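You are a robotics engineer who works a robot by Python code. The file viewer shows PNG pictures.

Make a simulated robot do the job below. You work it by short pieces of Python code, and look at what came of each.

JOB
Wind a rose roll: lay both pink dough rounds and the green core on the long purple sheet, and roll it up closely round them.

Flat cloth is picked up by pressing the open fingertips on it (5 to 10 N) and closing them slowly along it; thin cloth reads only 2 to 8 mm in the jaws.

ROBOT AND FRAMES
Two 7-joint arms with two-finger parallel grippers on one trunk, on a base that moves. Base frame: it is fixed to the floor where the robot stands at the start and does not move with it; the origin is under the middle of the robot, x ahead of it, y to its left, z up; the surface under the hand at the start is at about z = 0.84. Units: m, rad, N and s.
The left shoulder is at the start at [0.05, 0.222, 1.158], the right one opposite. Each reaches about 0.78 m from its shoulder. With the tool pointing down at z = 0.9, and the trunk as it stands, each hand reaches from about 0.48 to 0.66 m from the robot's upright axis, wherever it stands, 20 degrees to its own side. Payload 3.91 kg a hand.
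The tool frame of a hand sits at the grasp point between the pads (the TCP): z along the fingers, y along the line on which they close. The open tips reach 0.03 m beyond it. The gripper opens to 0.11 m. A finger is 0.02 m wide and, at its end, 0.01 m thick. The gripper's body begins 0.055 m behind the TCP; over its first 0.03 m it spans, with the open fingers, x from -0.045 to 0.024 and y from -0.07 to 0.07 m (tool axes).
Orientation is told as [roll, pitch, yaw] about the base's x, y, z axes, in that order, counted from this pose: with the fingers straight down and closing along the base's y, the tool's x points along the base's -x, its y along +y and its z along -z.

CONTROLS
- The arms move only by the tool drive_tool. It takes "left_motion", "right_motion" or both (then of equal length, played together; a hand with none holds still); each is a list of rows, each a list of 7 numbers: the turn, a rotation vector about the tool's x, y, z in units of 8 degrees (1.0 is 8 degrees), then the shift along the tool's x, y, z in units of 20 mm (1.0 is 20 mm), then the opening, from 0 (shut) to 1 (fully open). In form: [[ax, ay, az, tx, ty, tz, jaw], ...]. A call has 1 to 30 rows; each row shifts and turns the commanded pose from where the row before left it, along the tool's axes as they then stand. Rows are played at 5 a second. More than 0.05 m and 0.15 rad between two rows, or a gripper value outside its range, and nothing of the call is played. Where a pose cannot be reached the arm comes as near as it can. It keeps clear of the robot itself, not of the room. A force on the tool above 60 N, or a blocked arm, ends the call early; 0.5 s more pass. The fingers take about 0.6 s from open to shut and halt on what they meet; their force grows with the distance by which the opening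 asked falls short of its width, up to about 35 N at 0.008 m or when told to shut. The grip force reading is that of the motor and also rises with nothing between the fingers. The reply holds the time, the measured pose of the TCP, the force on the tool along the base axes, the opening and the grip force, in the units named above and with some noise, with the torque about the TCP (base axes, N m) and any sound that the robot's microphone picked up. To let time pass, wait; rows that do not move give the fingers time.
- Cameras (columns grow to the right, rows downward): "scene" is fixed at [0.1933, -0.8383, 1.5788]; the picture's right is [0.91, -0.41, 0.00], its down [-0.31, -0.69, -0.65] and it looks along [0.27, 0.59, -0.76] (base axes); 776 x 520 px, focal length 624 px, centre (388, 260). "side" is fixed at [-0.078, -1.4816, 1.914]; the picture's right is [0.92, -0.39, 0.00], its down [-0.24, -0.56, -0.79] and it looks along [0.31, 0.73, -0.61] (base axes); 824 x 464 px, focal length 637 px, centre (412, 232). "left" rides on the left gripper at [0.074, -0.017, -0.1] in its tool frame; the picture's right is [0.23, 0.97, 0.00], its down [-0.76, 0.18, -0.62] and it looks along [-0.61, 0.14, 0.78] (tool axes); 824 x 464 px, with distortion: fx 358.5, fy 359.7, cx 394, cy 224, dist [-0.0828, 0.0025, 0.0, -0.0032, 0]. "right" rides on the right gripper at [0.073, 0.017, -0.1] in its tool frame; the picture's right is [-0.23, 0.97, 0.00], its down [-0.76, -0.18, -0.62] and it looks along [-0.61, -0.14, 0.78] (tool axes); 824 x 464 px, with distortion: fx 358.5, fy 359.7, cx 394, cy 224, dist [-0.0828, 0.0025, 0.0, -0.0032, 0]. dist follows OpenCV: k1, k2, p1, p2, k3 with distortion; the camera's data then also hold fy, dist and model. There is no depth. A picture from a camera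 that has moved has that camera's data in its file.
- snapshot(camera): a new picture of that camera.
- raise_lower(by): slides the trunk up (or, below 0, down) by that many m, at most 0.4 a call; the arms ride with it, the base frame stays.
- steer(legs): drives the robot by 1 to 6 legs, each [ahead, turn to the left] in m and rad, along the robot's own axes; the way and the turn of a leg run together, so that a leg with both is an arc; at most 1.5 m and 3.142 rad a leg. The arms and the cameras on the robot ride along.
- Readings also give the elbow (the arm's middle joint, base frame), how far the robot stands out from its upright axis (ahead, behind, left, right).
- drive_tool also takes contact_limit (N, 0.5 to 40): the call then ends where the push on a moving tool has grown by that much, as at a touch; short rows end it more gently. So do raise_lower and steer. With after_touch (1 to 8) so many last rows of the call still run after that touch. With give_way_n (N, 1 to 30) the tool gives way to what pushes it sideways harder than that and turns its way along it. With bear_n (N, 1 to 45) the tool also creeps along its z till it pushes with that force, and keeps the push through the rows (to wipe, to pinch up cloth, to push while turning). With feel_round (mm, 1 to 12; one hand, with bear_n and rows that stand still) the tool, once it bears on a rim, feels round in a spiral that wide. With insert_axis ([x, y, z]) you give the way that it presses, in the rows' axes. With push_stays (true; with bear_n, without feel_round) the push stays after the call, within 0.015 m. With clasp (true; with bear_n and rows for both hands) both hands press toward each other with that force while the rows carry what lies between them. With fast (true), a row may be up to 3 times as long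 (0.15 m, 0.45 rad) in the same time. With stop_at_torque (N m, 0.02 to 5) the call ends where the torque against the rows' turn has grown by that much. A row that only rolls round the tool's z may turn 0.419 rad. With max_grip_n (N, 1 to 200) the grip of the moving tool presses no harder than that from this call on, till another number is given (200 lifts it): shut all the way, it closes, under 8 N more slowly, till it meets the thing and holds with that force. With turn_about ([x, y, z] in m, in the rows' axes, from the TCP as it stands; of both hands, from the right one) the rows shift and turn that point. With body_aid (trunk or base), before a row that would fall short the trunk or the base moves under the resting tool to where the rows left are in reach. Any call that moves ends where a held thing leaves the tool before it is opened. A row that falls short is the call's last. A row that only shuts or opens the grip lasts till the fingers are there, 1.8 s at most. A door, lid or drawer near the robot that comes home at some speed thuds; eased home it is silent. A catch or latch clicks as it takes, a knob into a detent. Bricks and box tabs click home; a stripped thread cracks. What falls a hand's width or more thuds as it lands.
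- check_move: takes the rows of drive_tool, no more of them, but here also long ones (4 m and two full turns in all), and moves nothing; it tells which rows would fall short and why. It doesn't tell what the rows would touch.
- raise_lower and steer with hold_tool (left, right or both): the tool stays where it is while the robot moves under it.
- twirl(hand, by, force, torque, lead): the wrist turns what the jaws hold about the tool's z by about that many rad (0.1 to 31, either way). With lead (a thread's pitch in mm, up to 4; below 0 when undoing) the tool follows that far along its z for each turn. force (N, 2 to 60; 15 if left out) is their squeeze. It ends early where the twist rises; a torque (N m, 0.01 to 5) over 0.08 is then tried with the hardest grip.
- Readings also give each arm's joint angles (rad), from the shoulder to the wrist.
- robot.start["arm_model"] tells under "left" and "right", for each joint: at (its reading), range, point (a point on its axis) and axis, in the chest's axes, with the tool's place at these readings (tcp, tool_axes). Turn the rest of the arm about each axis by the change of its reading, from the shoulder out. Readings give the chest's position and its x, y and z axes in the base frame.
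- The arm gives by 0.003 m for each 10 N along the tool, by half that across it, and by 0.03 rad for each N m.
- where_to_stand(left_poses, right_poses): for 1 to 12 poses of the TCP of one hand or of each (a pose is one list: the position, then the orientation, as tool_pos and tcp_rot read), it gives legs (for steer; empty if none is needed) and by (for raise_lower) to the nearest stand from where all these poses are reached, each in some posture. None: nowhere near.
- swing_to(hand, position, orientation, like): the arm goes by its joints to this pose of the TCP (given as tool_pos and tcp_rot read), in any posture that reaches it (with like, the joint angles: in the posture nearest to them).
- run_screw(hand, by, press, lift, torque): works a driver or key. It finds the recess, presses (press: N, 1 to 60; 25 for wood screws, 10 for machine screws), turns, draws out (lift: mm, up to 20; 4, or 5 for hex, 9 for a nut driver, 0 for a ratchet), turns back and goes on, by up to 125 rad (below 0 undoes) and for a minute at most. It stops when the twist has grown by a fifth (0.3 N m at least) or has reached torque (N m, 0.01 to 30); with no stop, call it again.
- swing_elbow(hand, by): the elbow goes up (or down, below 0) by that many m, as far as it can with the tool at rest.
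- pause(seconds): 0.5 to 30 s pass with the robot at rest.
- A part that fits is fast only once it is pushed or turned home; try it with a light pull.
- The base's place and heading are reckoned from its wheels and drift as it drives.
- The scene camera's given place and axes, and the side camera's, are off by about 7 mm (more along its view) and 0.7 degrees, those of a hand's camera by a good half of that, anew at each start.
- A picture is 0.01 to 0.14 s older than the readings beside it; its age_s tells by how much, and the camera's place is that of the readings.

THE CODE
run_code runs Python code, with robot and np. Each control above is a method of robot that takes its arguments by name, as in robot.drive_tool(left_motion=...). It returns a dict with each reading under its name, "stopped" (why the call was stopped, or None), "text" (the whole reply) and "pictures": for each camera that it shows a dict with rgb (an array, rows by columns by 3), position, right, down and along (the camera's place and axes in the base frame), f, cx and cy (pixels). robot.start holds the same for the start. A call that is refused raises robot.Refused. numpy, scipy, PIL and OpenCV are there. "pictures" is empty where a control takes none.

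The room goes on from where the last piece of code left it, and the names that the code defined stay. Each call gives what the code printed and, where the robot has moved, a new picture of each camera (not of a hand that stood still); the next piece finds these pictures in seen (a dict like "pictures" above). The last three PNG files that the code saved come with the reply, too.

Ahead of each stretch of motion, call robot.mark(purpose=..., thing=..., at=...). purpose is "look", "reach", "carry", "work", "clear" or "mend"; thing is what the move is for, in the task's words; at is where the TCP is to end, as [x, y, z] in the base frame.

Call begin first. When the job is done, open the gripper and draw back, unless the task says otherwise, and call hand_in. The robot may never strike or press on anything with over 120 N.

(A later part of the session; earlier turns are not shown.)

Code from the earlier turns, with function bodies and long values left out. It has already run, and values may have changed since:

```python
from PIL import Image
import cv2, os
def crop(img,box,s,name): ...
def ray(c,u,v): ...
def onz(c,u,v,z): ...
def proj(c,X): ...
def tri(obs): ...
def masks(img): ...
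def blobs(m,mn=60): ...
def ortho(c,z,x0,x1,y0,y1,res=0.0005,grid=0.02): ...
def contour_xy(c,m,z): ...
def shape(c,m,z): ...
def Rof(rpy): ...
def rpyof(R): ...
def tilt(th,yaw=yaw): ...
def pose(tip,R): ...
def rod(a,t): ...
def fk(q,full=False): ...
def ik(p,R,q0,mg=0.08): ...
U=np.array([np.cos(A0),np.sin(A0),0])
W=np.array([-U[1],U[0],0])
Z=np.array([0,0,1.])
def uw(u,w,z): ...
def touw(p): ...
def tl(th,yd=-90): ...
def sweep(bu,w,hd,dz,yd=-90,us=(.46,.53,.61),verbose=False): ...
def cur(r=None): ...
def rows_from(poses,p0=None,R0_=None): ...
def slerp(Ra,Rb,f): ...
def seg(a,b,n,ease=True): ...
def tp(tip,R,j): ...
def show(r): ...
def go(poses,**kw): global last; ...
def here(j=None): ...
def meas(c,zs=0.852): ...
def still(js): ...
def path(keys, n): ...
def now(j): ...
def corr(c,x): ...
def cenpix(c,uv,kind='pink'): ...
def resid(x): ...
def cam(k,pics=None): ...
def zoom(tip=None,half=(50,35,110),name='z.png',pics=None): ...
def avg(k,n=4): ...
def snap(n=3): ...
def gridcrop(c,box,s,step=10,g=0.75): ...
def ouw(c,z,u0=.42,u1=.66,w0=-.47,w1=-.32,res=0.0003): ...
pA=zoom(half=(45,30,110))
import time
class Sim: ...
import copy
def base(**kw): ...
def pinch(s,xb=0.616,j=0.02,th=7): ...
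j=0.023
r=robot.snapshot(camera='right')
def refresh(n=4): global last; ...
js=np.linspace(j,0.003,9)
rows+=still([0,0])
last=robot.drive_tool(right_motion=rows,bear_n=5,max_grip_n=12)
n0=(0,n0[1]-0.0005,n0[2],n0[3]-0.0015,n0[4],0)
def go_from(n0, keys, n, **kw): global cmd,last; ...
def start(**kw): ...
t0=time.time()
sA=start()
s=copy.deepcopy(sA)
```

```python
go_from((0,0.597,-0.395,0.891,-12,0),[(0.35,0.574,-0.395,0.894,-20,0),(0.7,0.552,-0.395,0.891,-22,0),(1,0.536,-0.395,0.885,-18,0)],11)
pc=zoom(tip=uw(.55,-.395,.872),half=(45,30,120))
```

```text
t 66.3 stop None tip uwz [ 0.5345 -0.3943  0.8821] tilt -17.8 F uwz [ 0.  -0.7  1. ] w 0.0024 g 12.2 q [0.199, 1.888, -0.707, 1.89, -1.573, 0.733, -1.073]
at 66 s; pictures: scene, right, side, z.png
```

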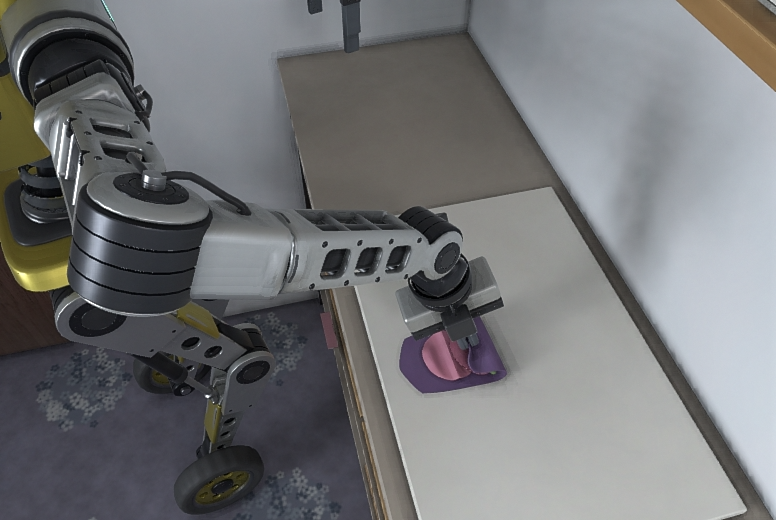

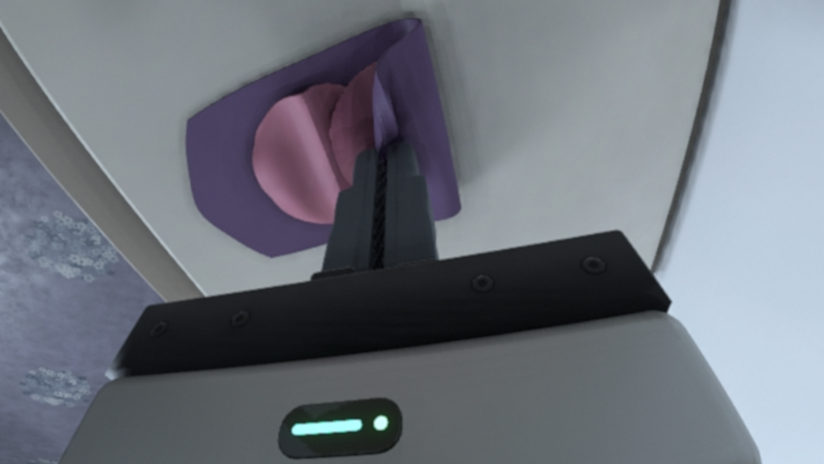

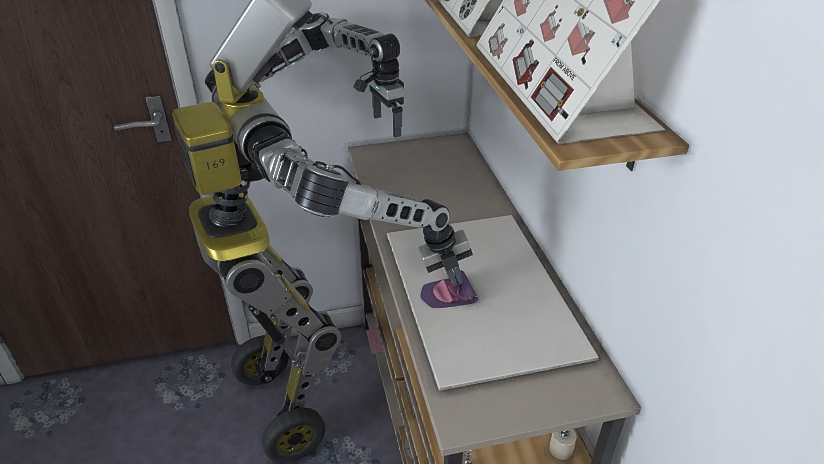

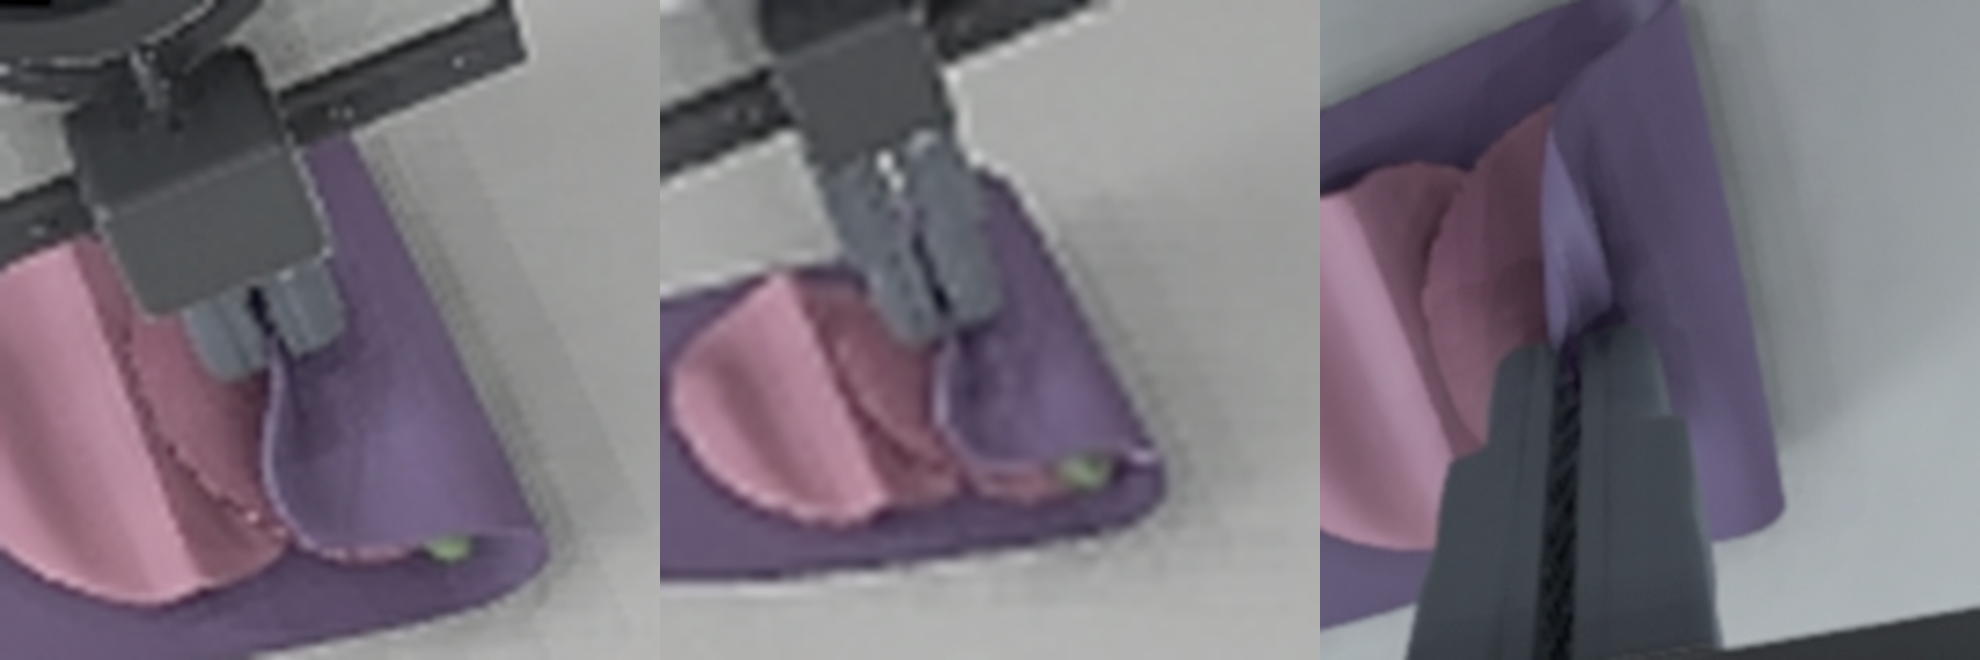

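```python
def ouz(c,w,u0=.44,u1=.61,z0=.845,z1=.91,res=0.00018,g=0.65):
    us=np.arange(u0,u1,res);zs=np.arange(z1,z0,-res);Ug,Zg=np.meshgrid(us,zs)
    X=Ug[...,None]*U+w*W+Zg[...,None]*Z;uv=proj(c,X).astype(np.float32)
    im=cv2.remap(c['rgb'],uv[...,0],uv[...,1],cv2.INTER_CUBIC);im=(255*(im/255.)**g).astype(np.uint8);ov=im.copy()
    for u in np.arange(np.ceil(u0/.01)*.01,u1,.01):
        x=int(round((u-u0)/res));cv2.line(ov,(x,0),(x,im.shape[0]),(255,255,0),1)
        for I in (im,ov):cv2.putText(I,f'{u:.2f}',(x-15,12),0,0.4,(255,0,0),1)
    for z in np.arange(np.ceil(z0/.01)*.01,z1,.01):
        y=int(round((z1-z)/res));cv2.line(ov,(0,y),(im.shape[1],y),(255,255,0),1)
        for I in (im,ov):cv2.putText(I,f'{z:.2f}',(2,y-2),0,0.4,(255,0,0),1)
    return cv2.addWeighted(im,.8,ov,.2,0)
def prof(pc,name='o.png',zz=0.868,**kw):
    a=np.hstack([ouz(cam('scene',pc),-0.4445,**kw),ouz(cam('side',pc),-0.4445,**kw)])
    b=[ouz(cam('right',pc),-0.346,**kw),ouw(cam('right',pc),zz,u0=.44,u1=.61,w0=-.46,w1=-.33,res=0.00018)]
    pad=np.zeros((b[1].shape[0]-b[0].shape[0],b[0].shape[1],3),np.uint8)
    Image.fromarray(np.vstack([a,np.hstack([np.vstack([b[0],pad]),b[1]])])).save(name)
pc=snap(6);prof(pc)
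```

```text
at 66 s; pictures: o.png
```

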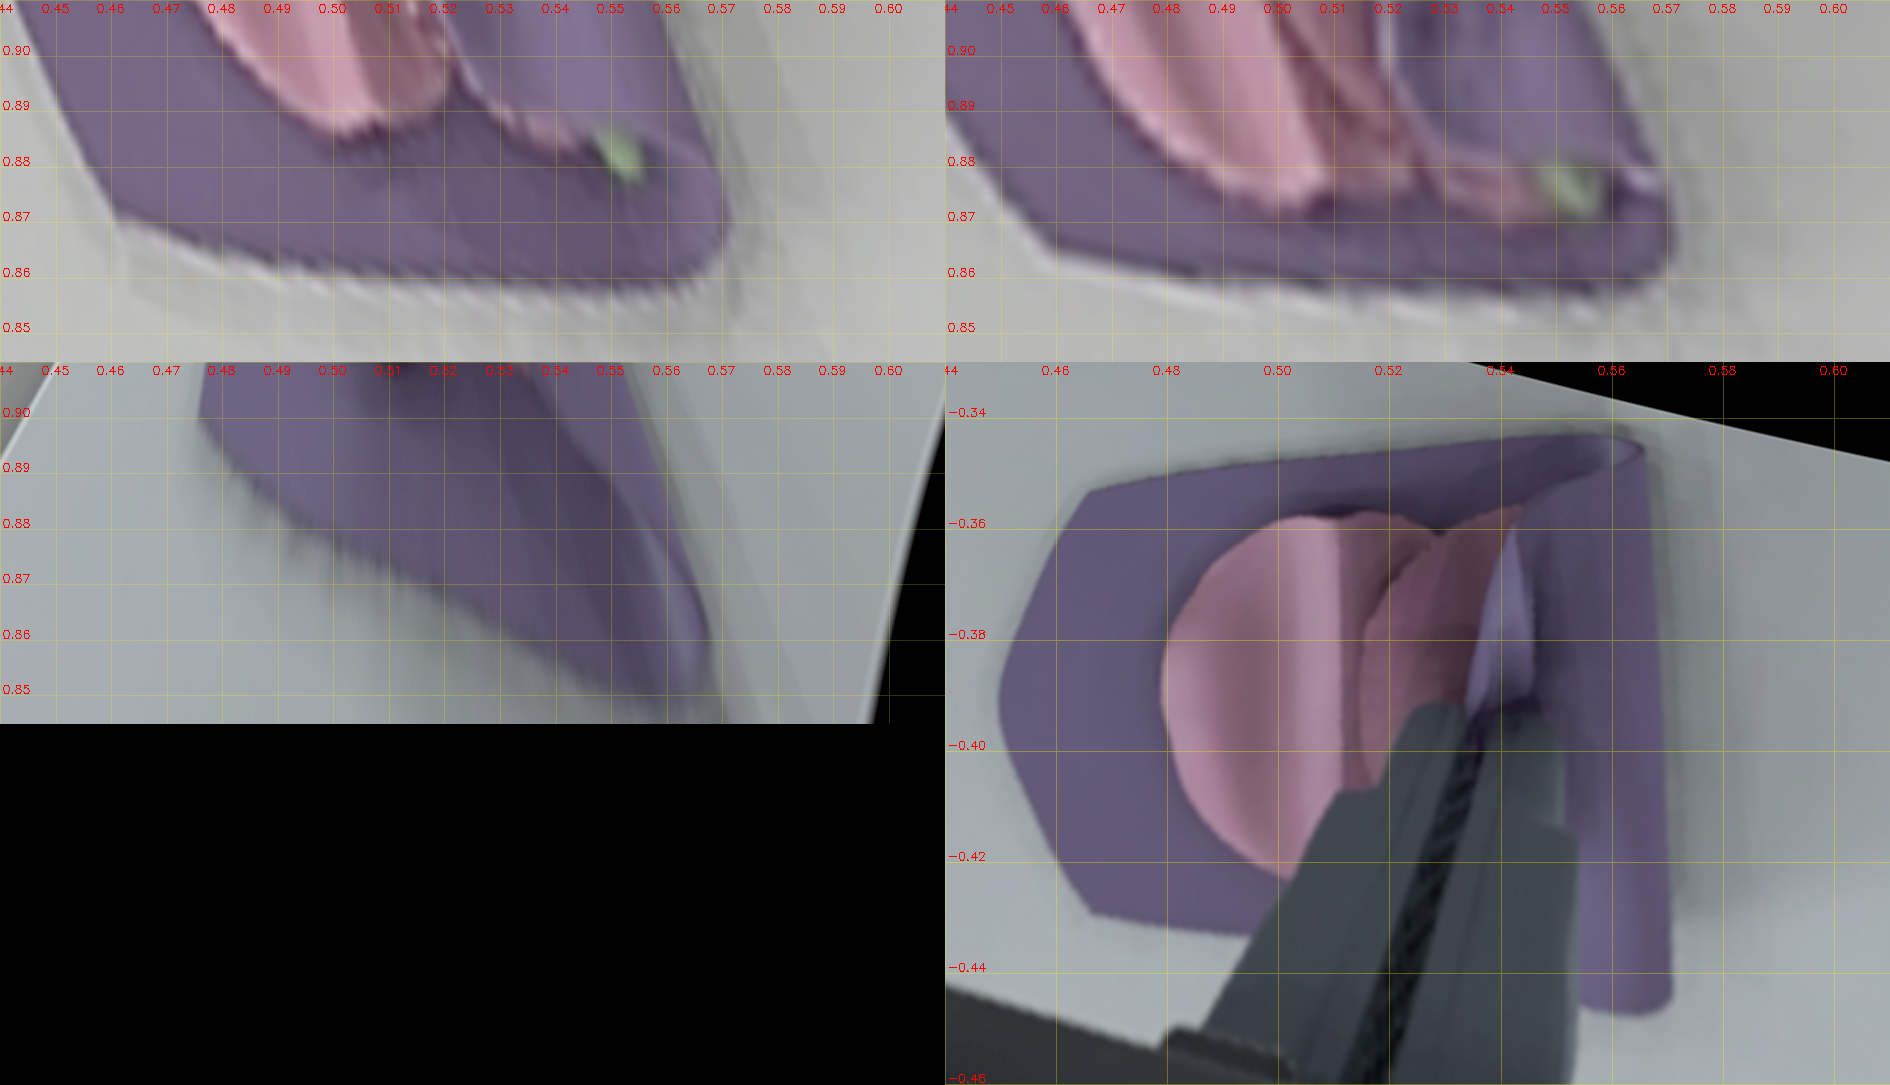

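```python
def tonow(s):
    s.to(0.573,0.0385,-20,T=0.25,nf=0);s.to(0.551,0.0355,-22,T=0.25,nf=0);s.to(0.5345,0.030,-18,T=0.25,nf=0);s.frames=[];s.to(T=0.05,lab='now');return s
def fing(s,which,x,z,th,j,T=0.3,lab='',nf=1):
    # moves the inner tip edge of one finger ('a' rear, 'b' front)
    sg=1 if which=='a' else -1;H=s.hand;t=np.radians(H[2])
    a=np.array([H[0]+sg*H[3]/2*np.cos(t),H[1]-sg*H[3]/2*np.sin(t),H[2],H[3]]);b=np.array([q if q is not None else p for p,q in zip(a,(x,z,th,j))])
    def fn(f):
        v=a+(b-a)*f;t=np.radians(v[2]);return (v[0]-sg*v[3]/2*np.cos(t),v[1]+sg*v[3]/2*np.sin(t),v[2],v[3])
    s.to(T=T,lab=lab,fn=fn,nf=nf)
sN=tonow(copy.deepcopy(sA))
s=copy.deepcopy(sN)
fing(s,'a',0.531,0.024,0,None,lab='down');fing(s,'a',None,None,0,0.022,lab='open');sO=copy.deepcopy(s)
s.to(z=0.06,T=0.5,lab='free',nf=2);s.to(T=0.4,lab='free')
fr=s.frames
s=copy.deepcopy(sO);s.frames=[]
fing(s,'a',None,None,0,0.004,lab='close');fing(s,'b',0.528,0.019,-30,0.008,lab='pin');fing(s,'b',0.528,0.019,-35,0.05,lab='wide');fing(s,'b',0.528,0.015,0,0.055,lab='upright');fing(s,'b',0.528,0.015,0,0.026,lab='grip',nf=2,T=0.5)
sG=copy.deepcopy(s)
s.draw(fr=fr+s.frames)
```

```text
at 66 s; pictures: sim.png
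```

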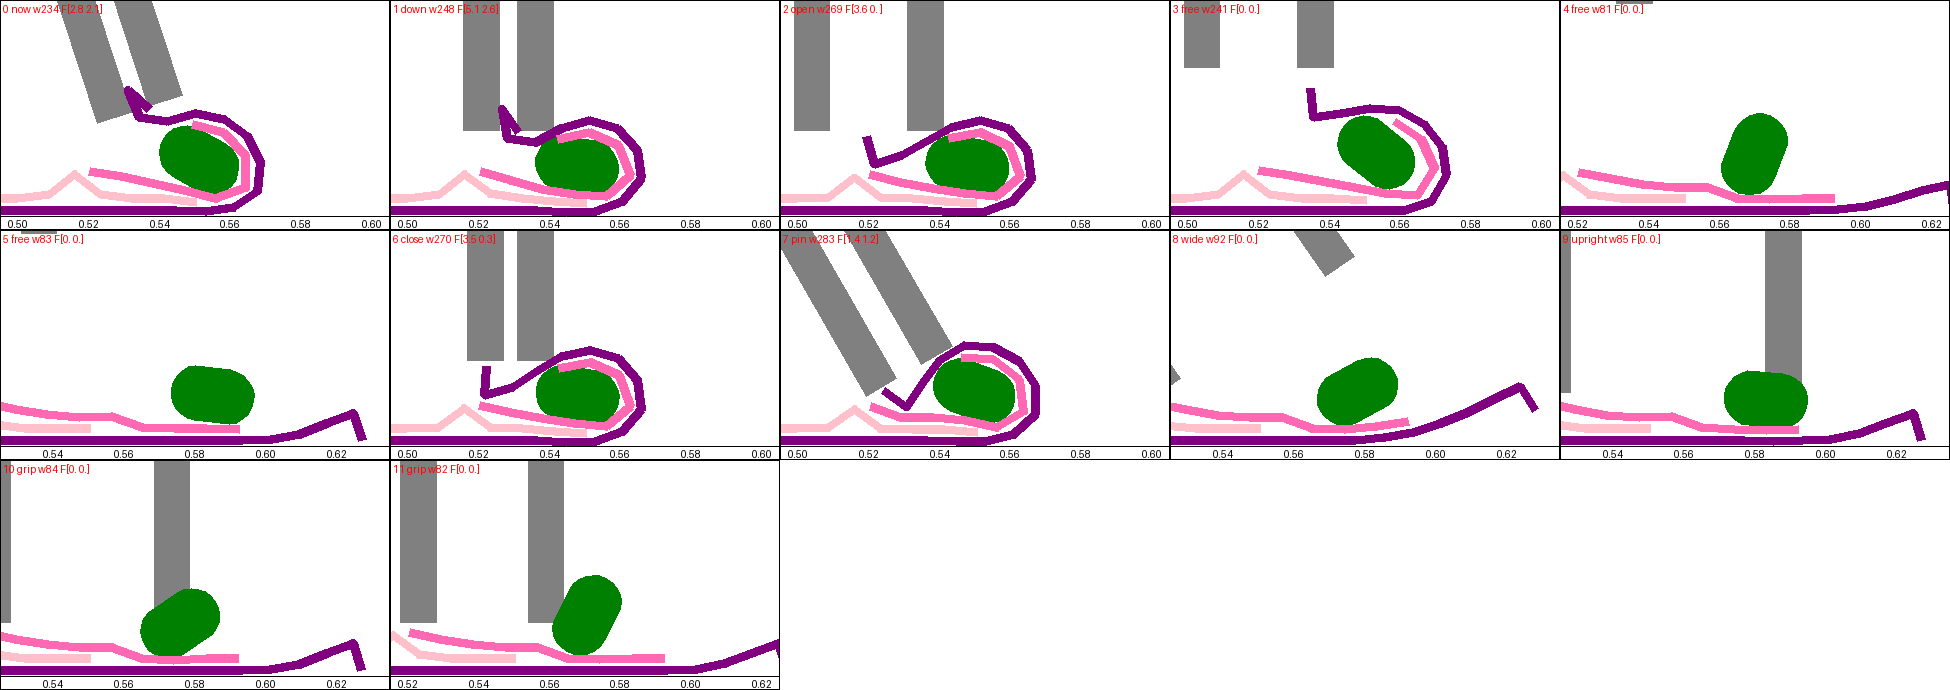

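```python
def corner(s,x,z,th,j,T=0.3,lab='',nf=1):
    # moves the outer tip corner of the front finger
    H=s.hand;t=np.radians(H[2]);d=H[3]/2+0.01
    a=np.array([H[0]-d*np.cos(t),H[1]+d*np.sin(t),H[2],H[3]]);b=np.array([q if q is not None else p for p,q in zip(a,(x,z,th,j))])
    def fn(f):
        v=a+(b-a)*f;t=np.radians(v[2]);d=v[3]/2+0.01;return (v[0]+d*np.cos(t),v[1]-d*np.sin(t),v[2],v[3])
    s.to(T=T,lab=lab,fn=fn,nf=nf)
s=copy.deepcopy(sO);s.frames=[]
fing(s,'a',None,None,0,0.002,lab='close',T=0.25)
corner(s,0.521,0.012,-38,0.002,lab='pin',nf=2,T=0.4);sP=copy.deepcopy(s)
corner(s,None,None,-42,0.05,lab='wide',nf=2,T=0.4);corner(s,None,None,0,0.052,lab='upright');corner(s,None,None,0,0.028,lab='grip',nf=2,T=0.4)
sG=copy.deepcopy(s);s.draw()
```

```text
at 66 s; pictures: sim.png
```

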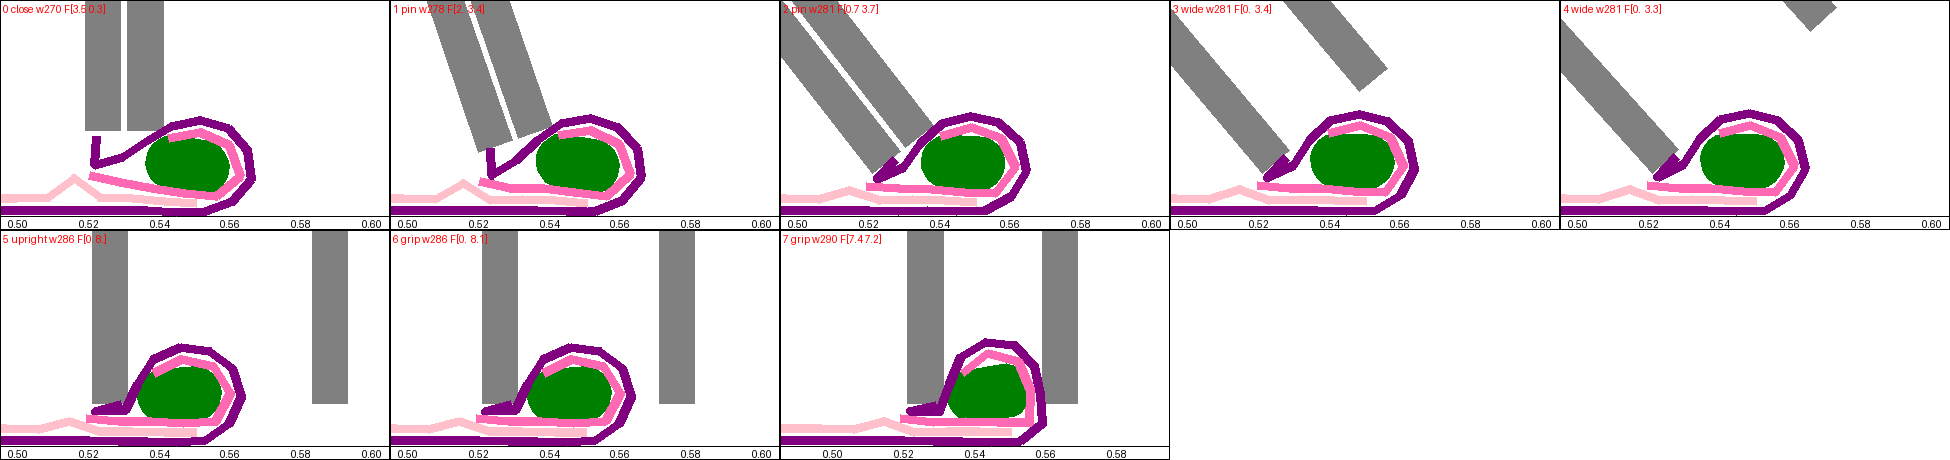

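```python
def about(s,x,z,th,j,d=0.006,T=0.3,lab='',nf=1):
    H=s.hand;t=np.radians(H[2])
    a=np.array([H[0]+d*np.sin(t),H[1]+d*np.cos(t),H[2],H[3]]);b=np.array([q if q is not None else p for p,q in zip(a,(x,z,th,j))])
    def fn(f):
        v=a+(b-a)*f;t=np.radians(v[2]);return (v[0]-d*np.sin(t),v[1]-d*np.cos(t),v[2],v[3])
    s.to(T=T,lab=lab,fn=fn,nf=nf)
s=copy.deepcopy(sG);s.frames=[]
about(s,0.543,0.034,-5,None,lab='lift');about(s,0.538,0.038,-55,None,lab='turn',T=0.4,nf=2);about(s,0.528,0.032,-55,None,lab='set');sT=copy.deepcopy(s)
about(s,0.528,0.027,-35,0.034,lab='ease');about(s,0.528,0.024,0,0.040,lab='back',T=0.3);about(s,0.528,0.027,28,0.040,lab='back');about(s,0.528,0.027,28,0.028,lab='grip')
s.draw()
```

```text
at 66 s; pictures: sim.png
```

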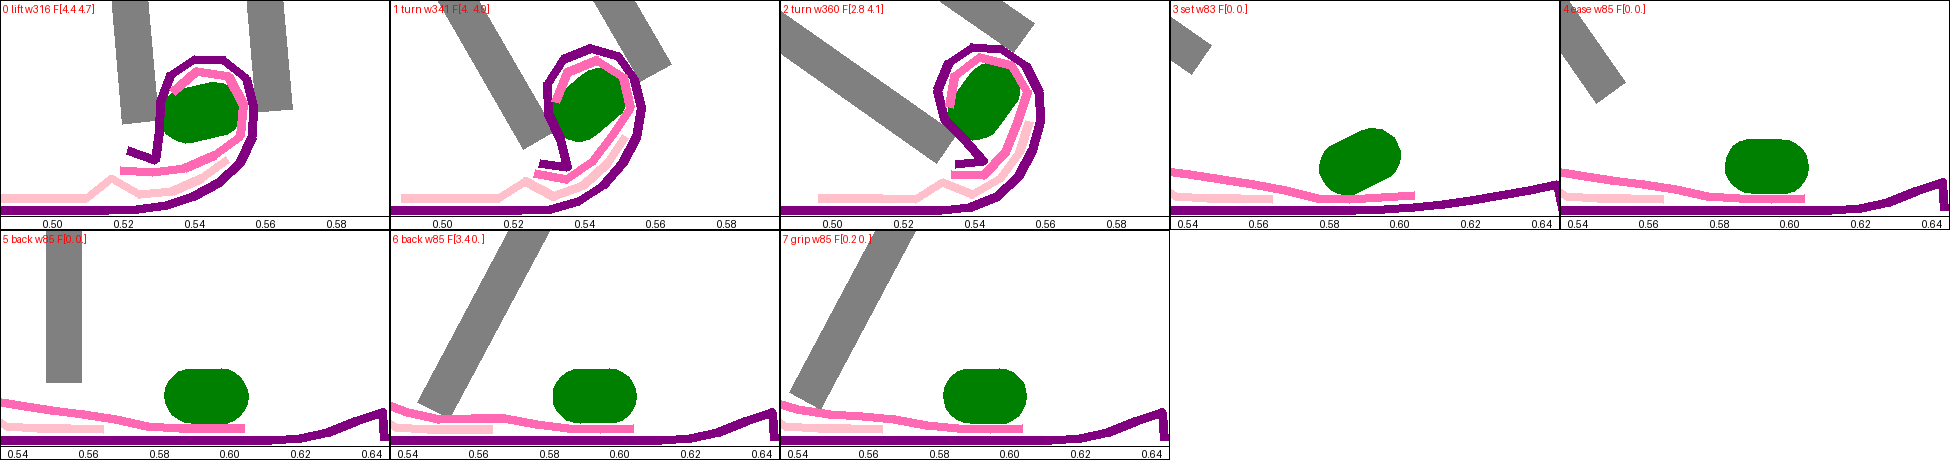

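```python
def width(s,th):
    t=np.radians(th);ey=np.array([np.cos(t),-np.sin(t)]);x=s.x[s.idx[0]];x=x[(np.hypot(*(x-s.cx).T)<0.03)&(x[:,1]>0.004)]
    p=x@ey;ez=np.array([np.sin(t),np.cos(t)]);q=x@ez
    return p.max()-p.min()+s.t,x
def geom(s):
    x=s.x[s.idx[0]];r=x[x[:,1]>0.009];xc=(r[:,0].min()+r[:,0].max())/2;return xc,(r[:,1].max()+s.t/2)/2,r[:,0].max()-r[:,0].min()+s.t
s=copy.deepcopy(sG);s.frames=[];s.cl,s.cr=0.002,0.0085
about(s,0.545,0.018,0,0.0255,T=0.1,nf=0)
about(s,0.543,0.025,-8,None,lab='lift',T=0.2);about(s,0.535,0.028,-38,None,lab='turn');
about(s,0.533,0.024,-25,0.036,lab='ease',T=0.2);about(s,0.533,0.019,0,0.038,lab='back',T=0.2);about(s,0.534,0.021,28,0.036,d=0.004,lab='back',T=0.25);about(s,None,None,28,0.027,d=0.004,lab='grip',T=0.2)
s2=copy.deepcopy(s)
about(s,0.526,0.022,0,None,d=0.004,lab='turn',T=0.25);about(s,0.516,0.027,-36,None,d=0.004,lab='turn',T=0.3)
about(s,0.514,0.024,-25,0.039,d=0.004,lab='ease',T=0.2);about(s,0.514,0.018,0,0.041,d=0.004,lab='back',T=0.2);about(s,0.515,0.023,28,0.039,d=0.004,lab='back',T=0.25);about(s,None,None,28,0.030,d=0.004,lab='grip',T=0.2)
s3=copy.deepcopy(s)
s.draw()
```

```text
at 66 s; pictures: sim.png
```

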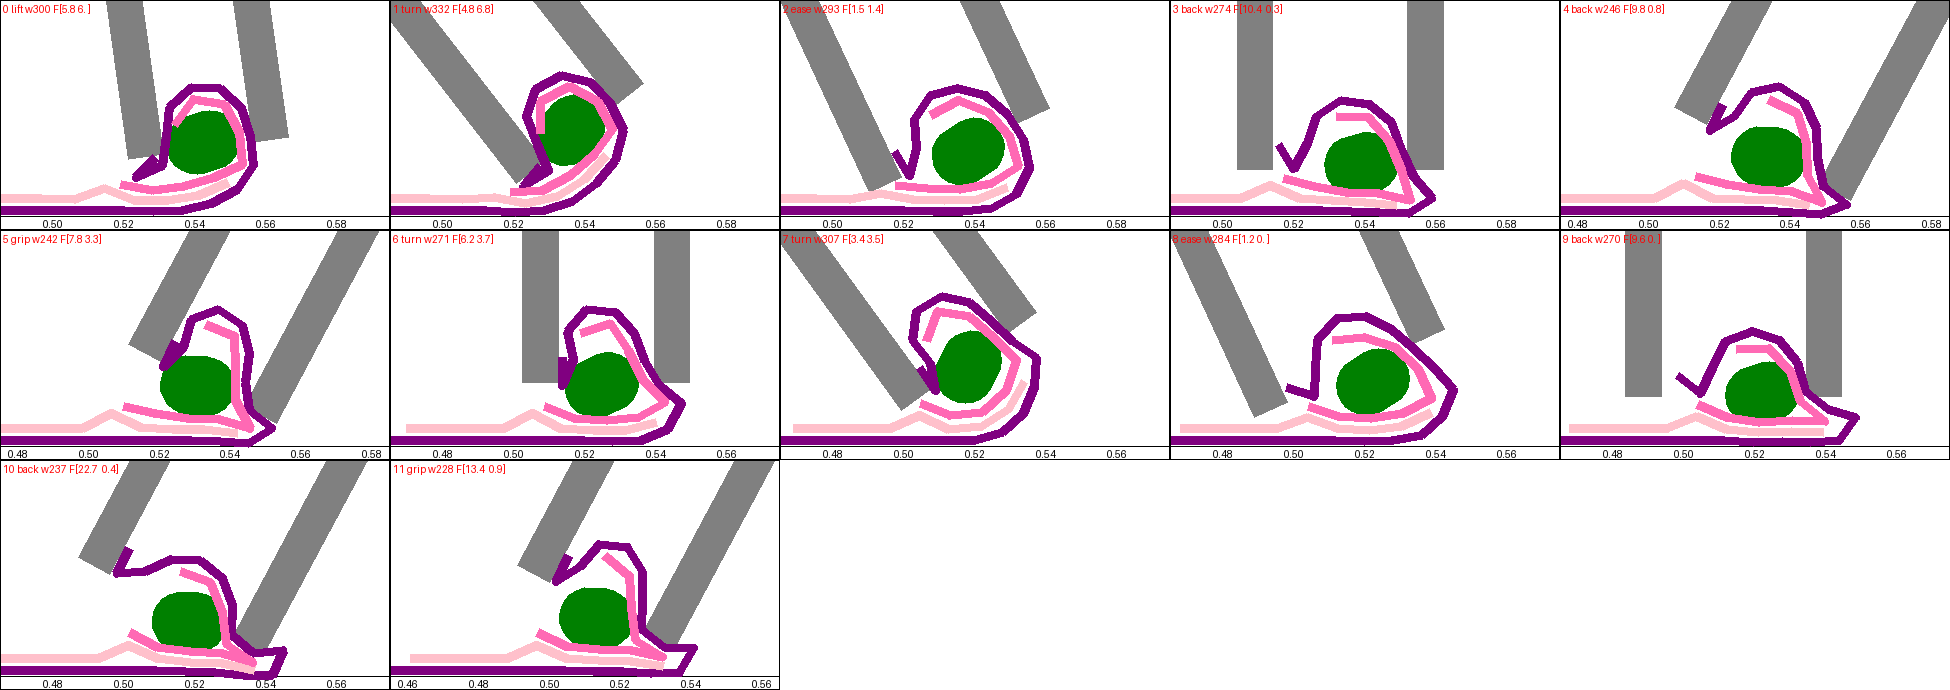

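```python
def edge_keys(which,keys):
    # keys give the inner tip edge of finger 'a' (rear) or 'b' (front), or 'c' (outer corner of the front finger)
    out=[]
    for t,u,z,th,j in keys:
        d={'a':-j/2,'b':j/2,'c':j/2+0.01}[which];a=np.radians(th);out.append((t,u+d*np.cos(a),-0.395,z-d*np.sin(a),th,j))
    return out
cmd=(0,0.5346,-0.3945,0.8823,-17.8,0)
k=edge_keys('a',[(1,0.531,0.877,-3,0.0025)]);k[0]=(*k[0][:5],0)
go_from(cmd,k,5)
n0=(*cmd[:5],0.0025)
go_from(n0,edge_keys('a',[(1,0.531,0.877,0,0.024)]),5,max_grip_n=4)
pc=zoom(tip=uw(.54,-.395,.872),half=(45,30,120),pics=snap(5));prof(pc)
```

```text
t 67.6 stop None tip uwz [ 0.5303 -0.3954  0.8769] tilt -3.2 F uwz [-0.4  0.4 -0.1] w 0.0025 g 12.0 q [0.131, 1.639, -0.398, 1.696, -1.56, 1.246, -1.203]
t 69.1 stop None tip uwz [ 0.5204 -0.3952  0.8772] tilt -0.2 F uwz [1.1 0.4 0. ] w 0.0243 g 0.0 q [0.129, 1.63, -0.386, 1.693, -1.55, 1.309, -1.206]
at 69 s; pictures: scene, right, side, z.png, o.png
```

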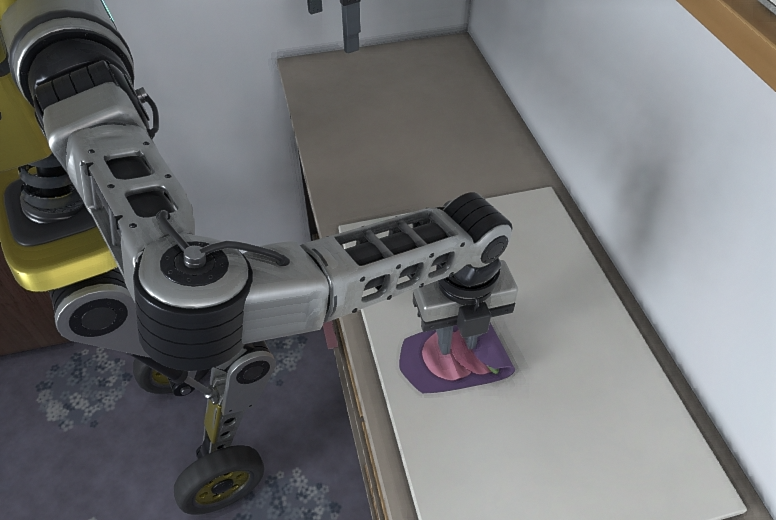

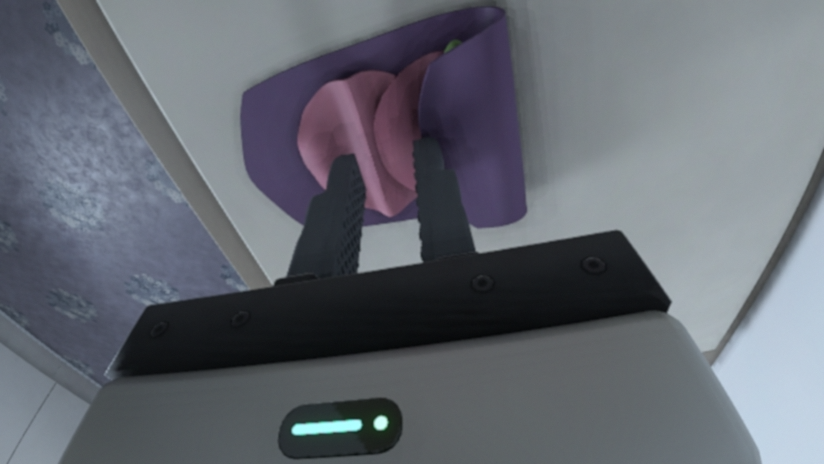

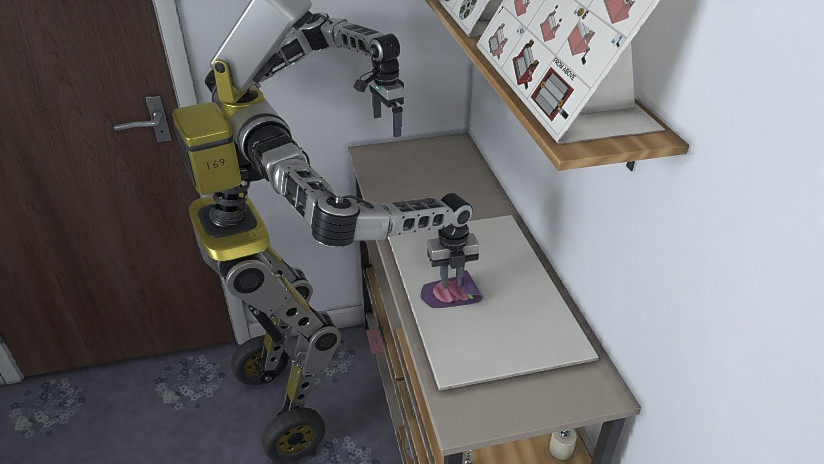

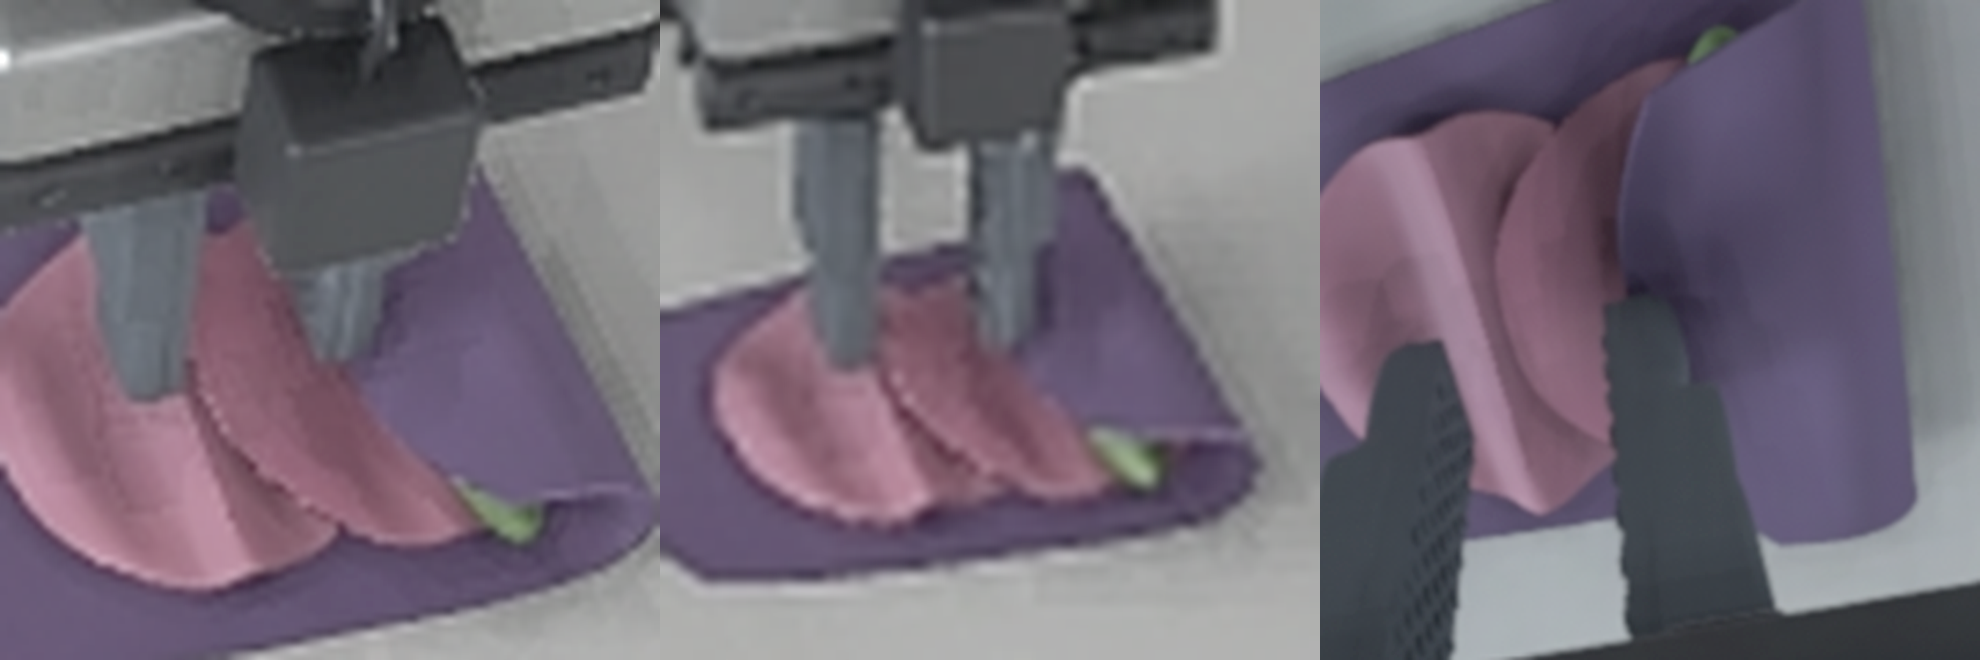

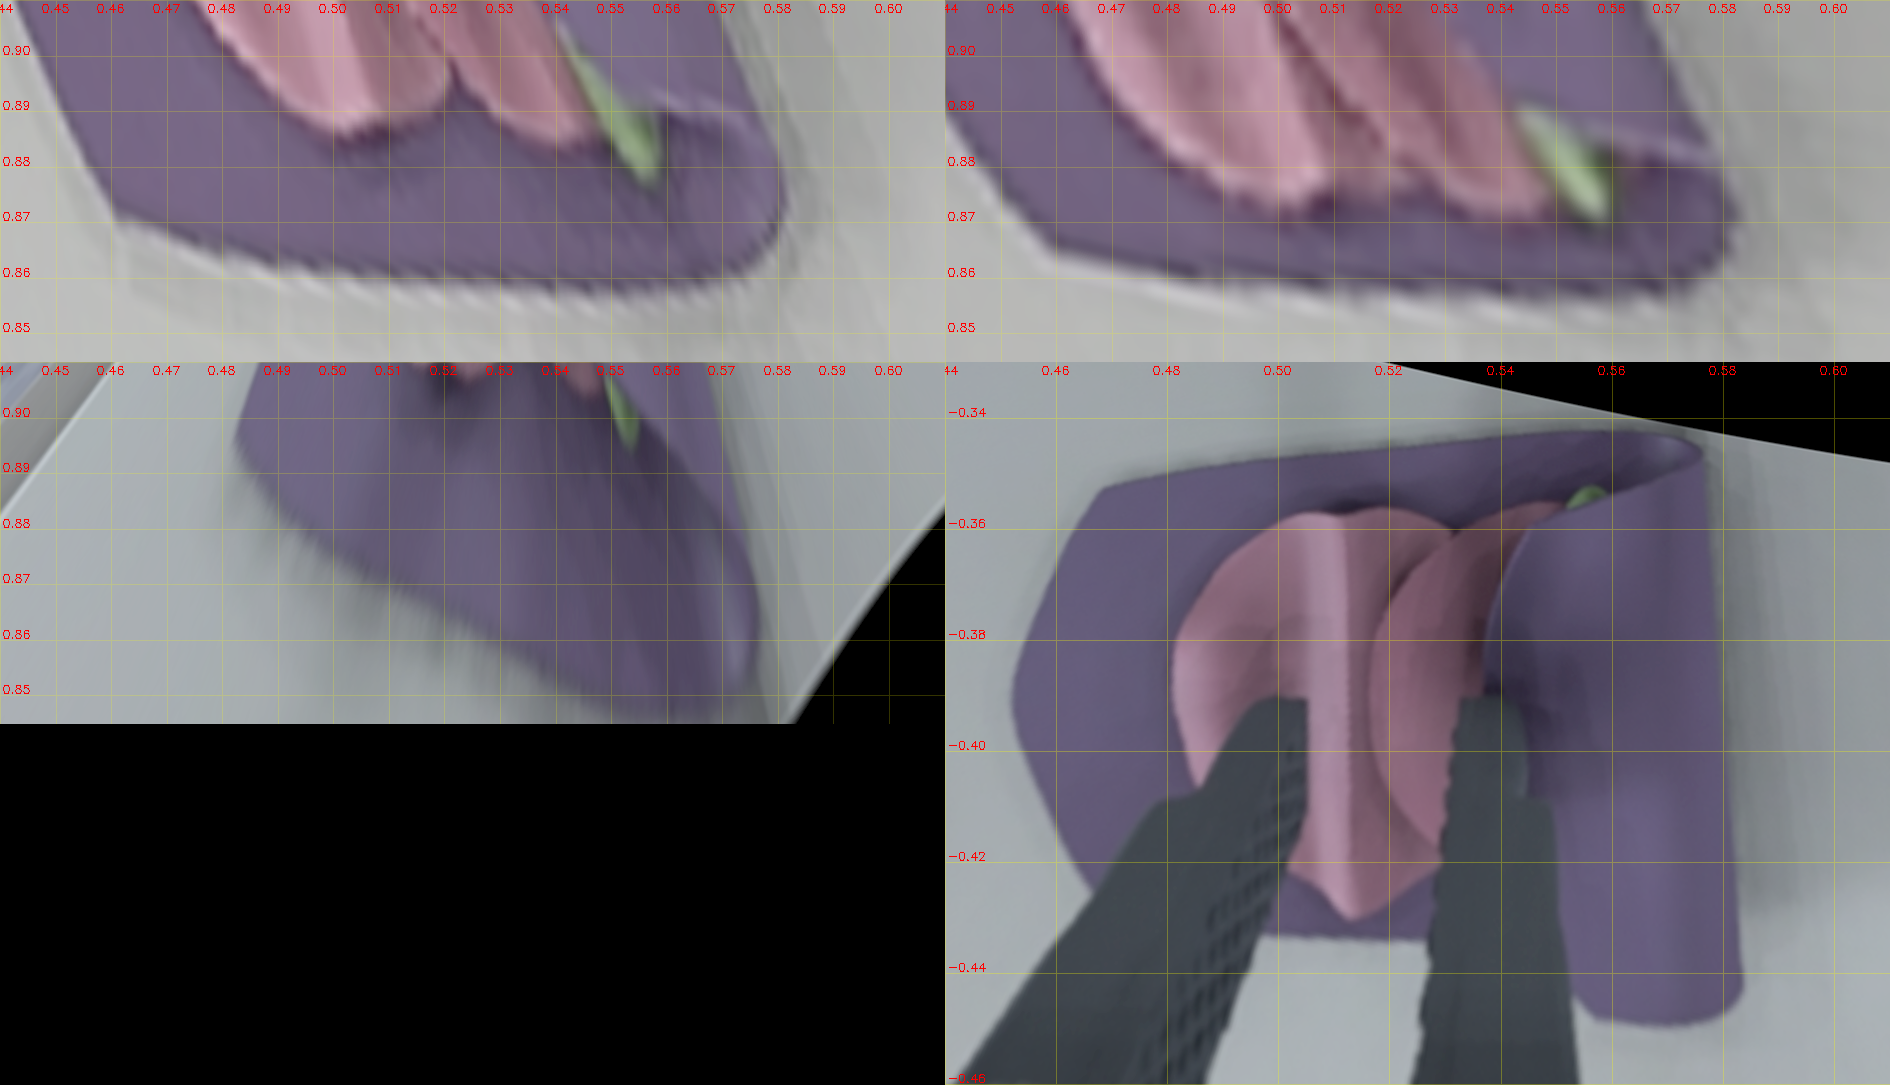

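```python
pH=pc
Image.fromarray(np.hstack([gridcrop(pA['scene'],(415,320,485,390),9),gridcrop(pc['scene'],(415,320,485,390),9),gridcrop(pc['scene'],(460,320,530,390),9)])).save('c1.png')
Image.fromarray(gridcrop(pc['right'],(340,0,560,240),5,20,0.55)).save('c2.png')
def spiral(wrap_len,**kw):
    s=Sim(**kw);n=len(s.idx[0]);L=0.187;sx=s.x[s.idx[0],0].copy();x0=0.634-wrap_len
    q=np.linspace(0,wrap_len,400)
    r=np.sqrt(0.0105**2+np.minimum(q[::-1],0.04)*0.0036/np.pi+np.maximum(q[::-1]-0.04,0)*0.0080/np.pi);ph=np.r_[0,np.cumsum(np.diff(q)/r[1:])];C=np.array([x0,r[0]+s.t/2])
    def mp(u,off):
        if u<=x0: return (u,s.t/2+off)
        rr=np.interp(u-x0,q,r)-off;a=np.interp(u-x0,q,ph);return C+rr*np.array([np.sin(a),-np.cos(a)])
    for k,ix in enumerate(s.idx):
        us=s.x[ix,0].copy()
        if k: # keep the length on the inner track
            g=np.linspace(0.44,0.634,800);pts=np.array([mp(u,(k if k==1 else 1)*s.t+ (s.t*np.clip((0.56-u)/0.01,0,1) if k==2 else 0)) for u in g]);al=np.r_[0,np.cumsum(np.hypot(*np.diff(pts,axis=0).T))]
            a1=np.interp(us[-1],g,al);s.x[ix]=np.array([[np.interp(a1-(us[-1]-u),al,pts[:,d]) for d in(0,1)] for u in us])
        else: s.x[ix]=[mp(u,0) for u in us]
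    s.cx=C.copy();s.cl,s.cr=0.001,0.008;s.hand=np.array([0.6,0.2,0,0.02]);return s
fr=[]
for c_ in (0.019,0.015):
  for wl in (0.125,0.185):
    s=spiral(wl,c=c_);s.to(T=0.02,lab=f'c{c_}');s.to(T=0.9,nf=3);fr+=s.frames
s.draw(fr=fr,cols=4)
```

```text
at 69 s; pictures: c1.png, c2.png, sim.png
```

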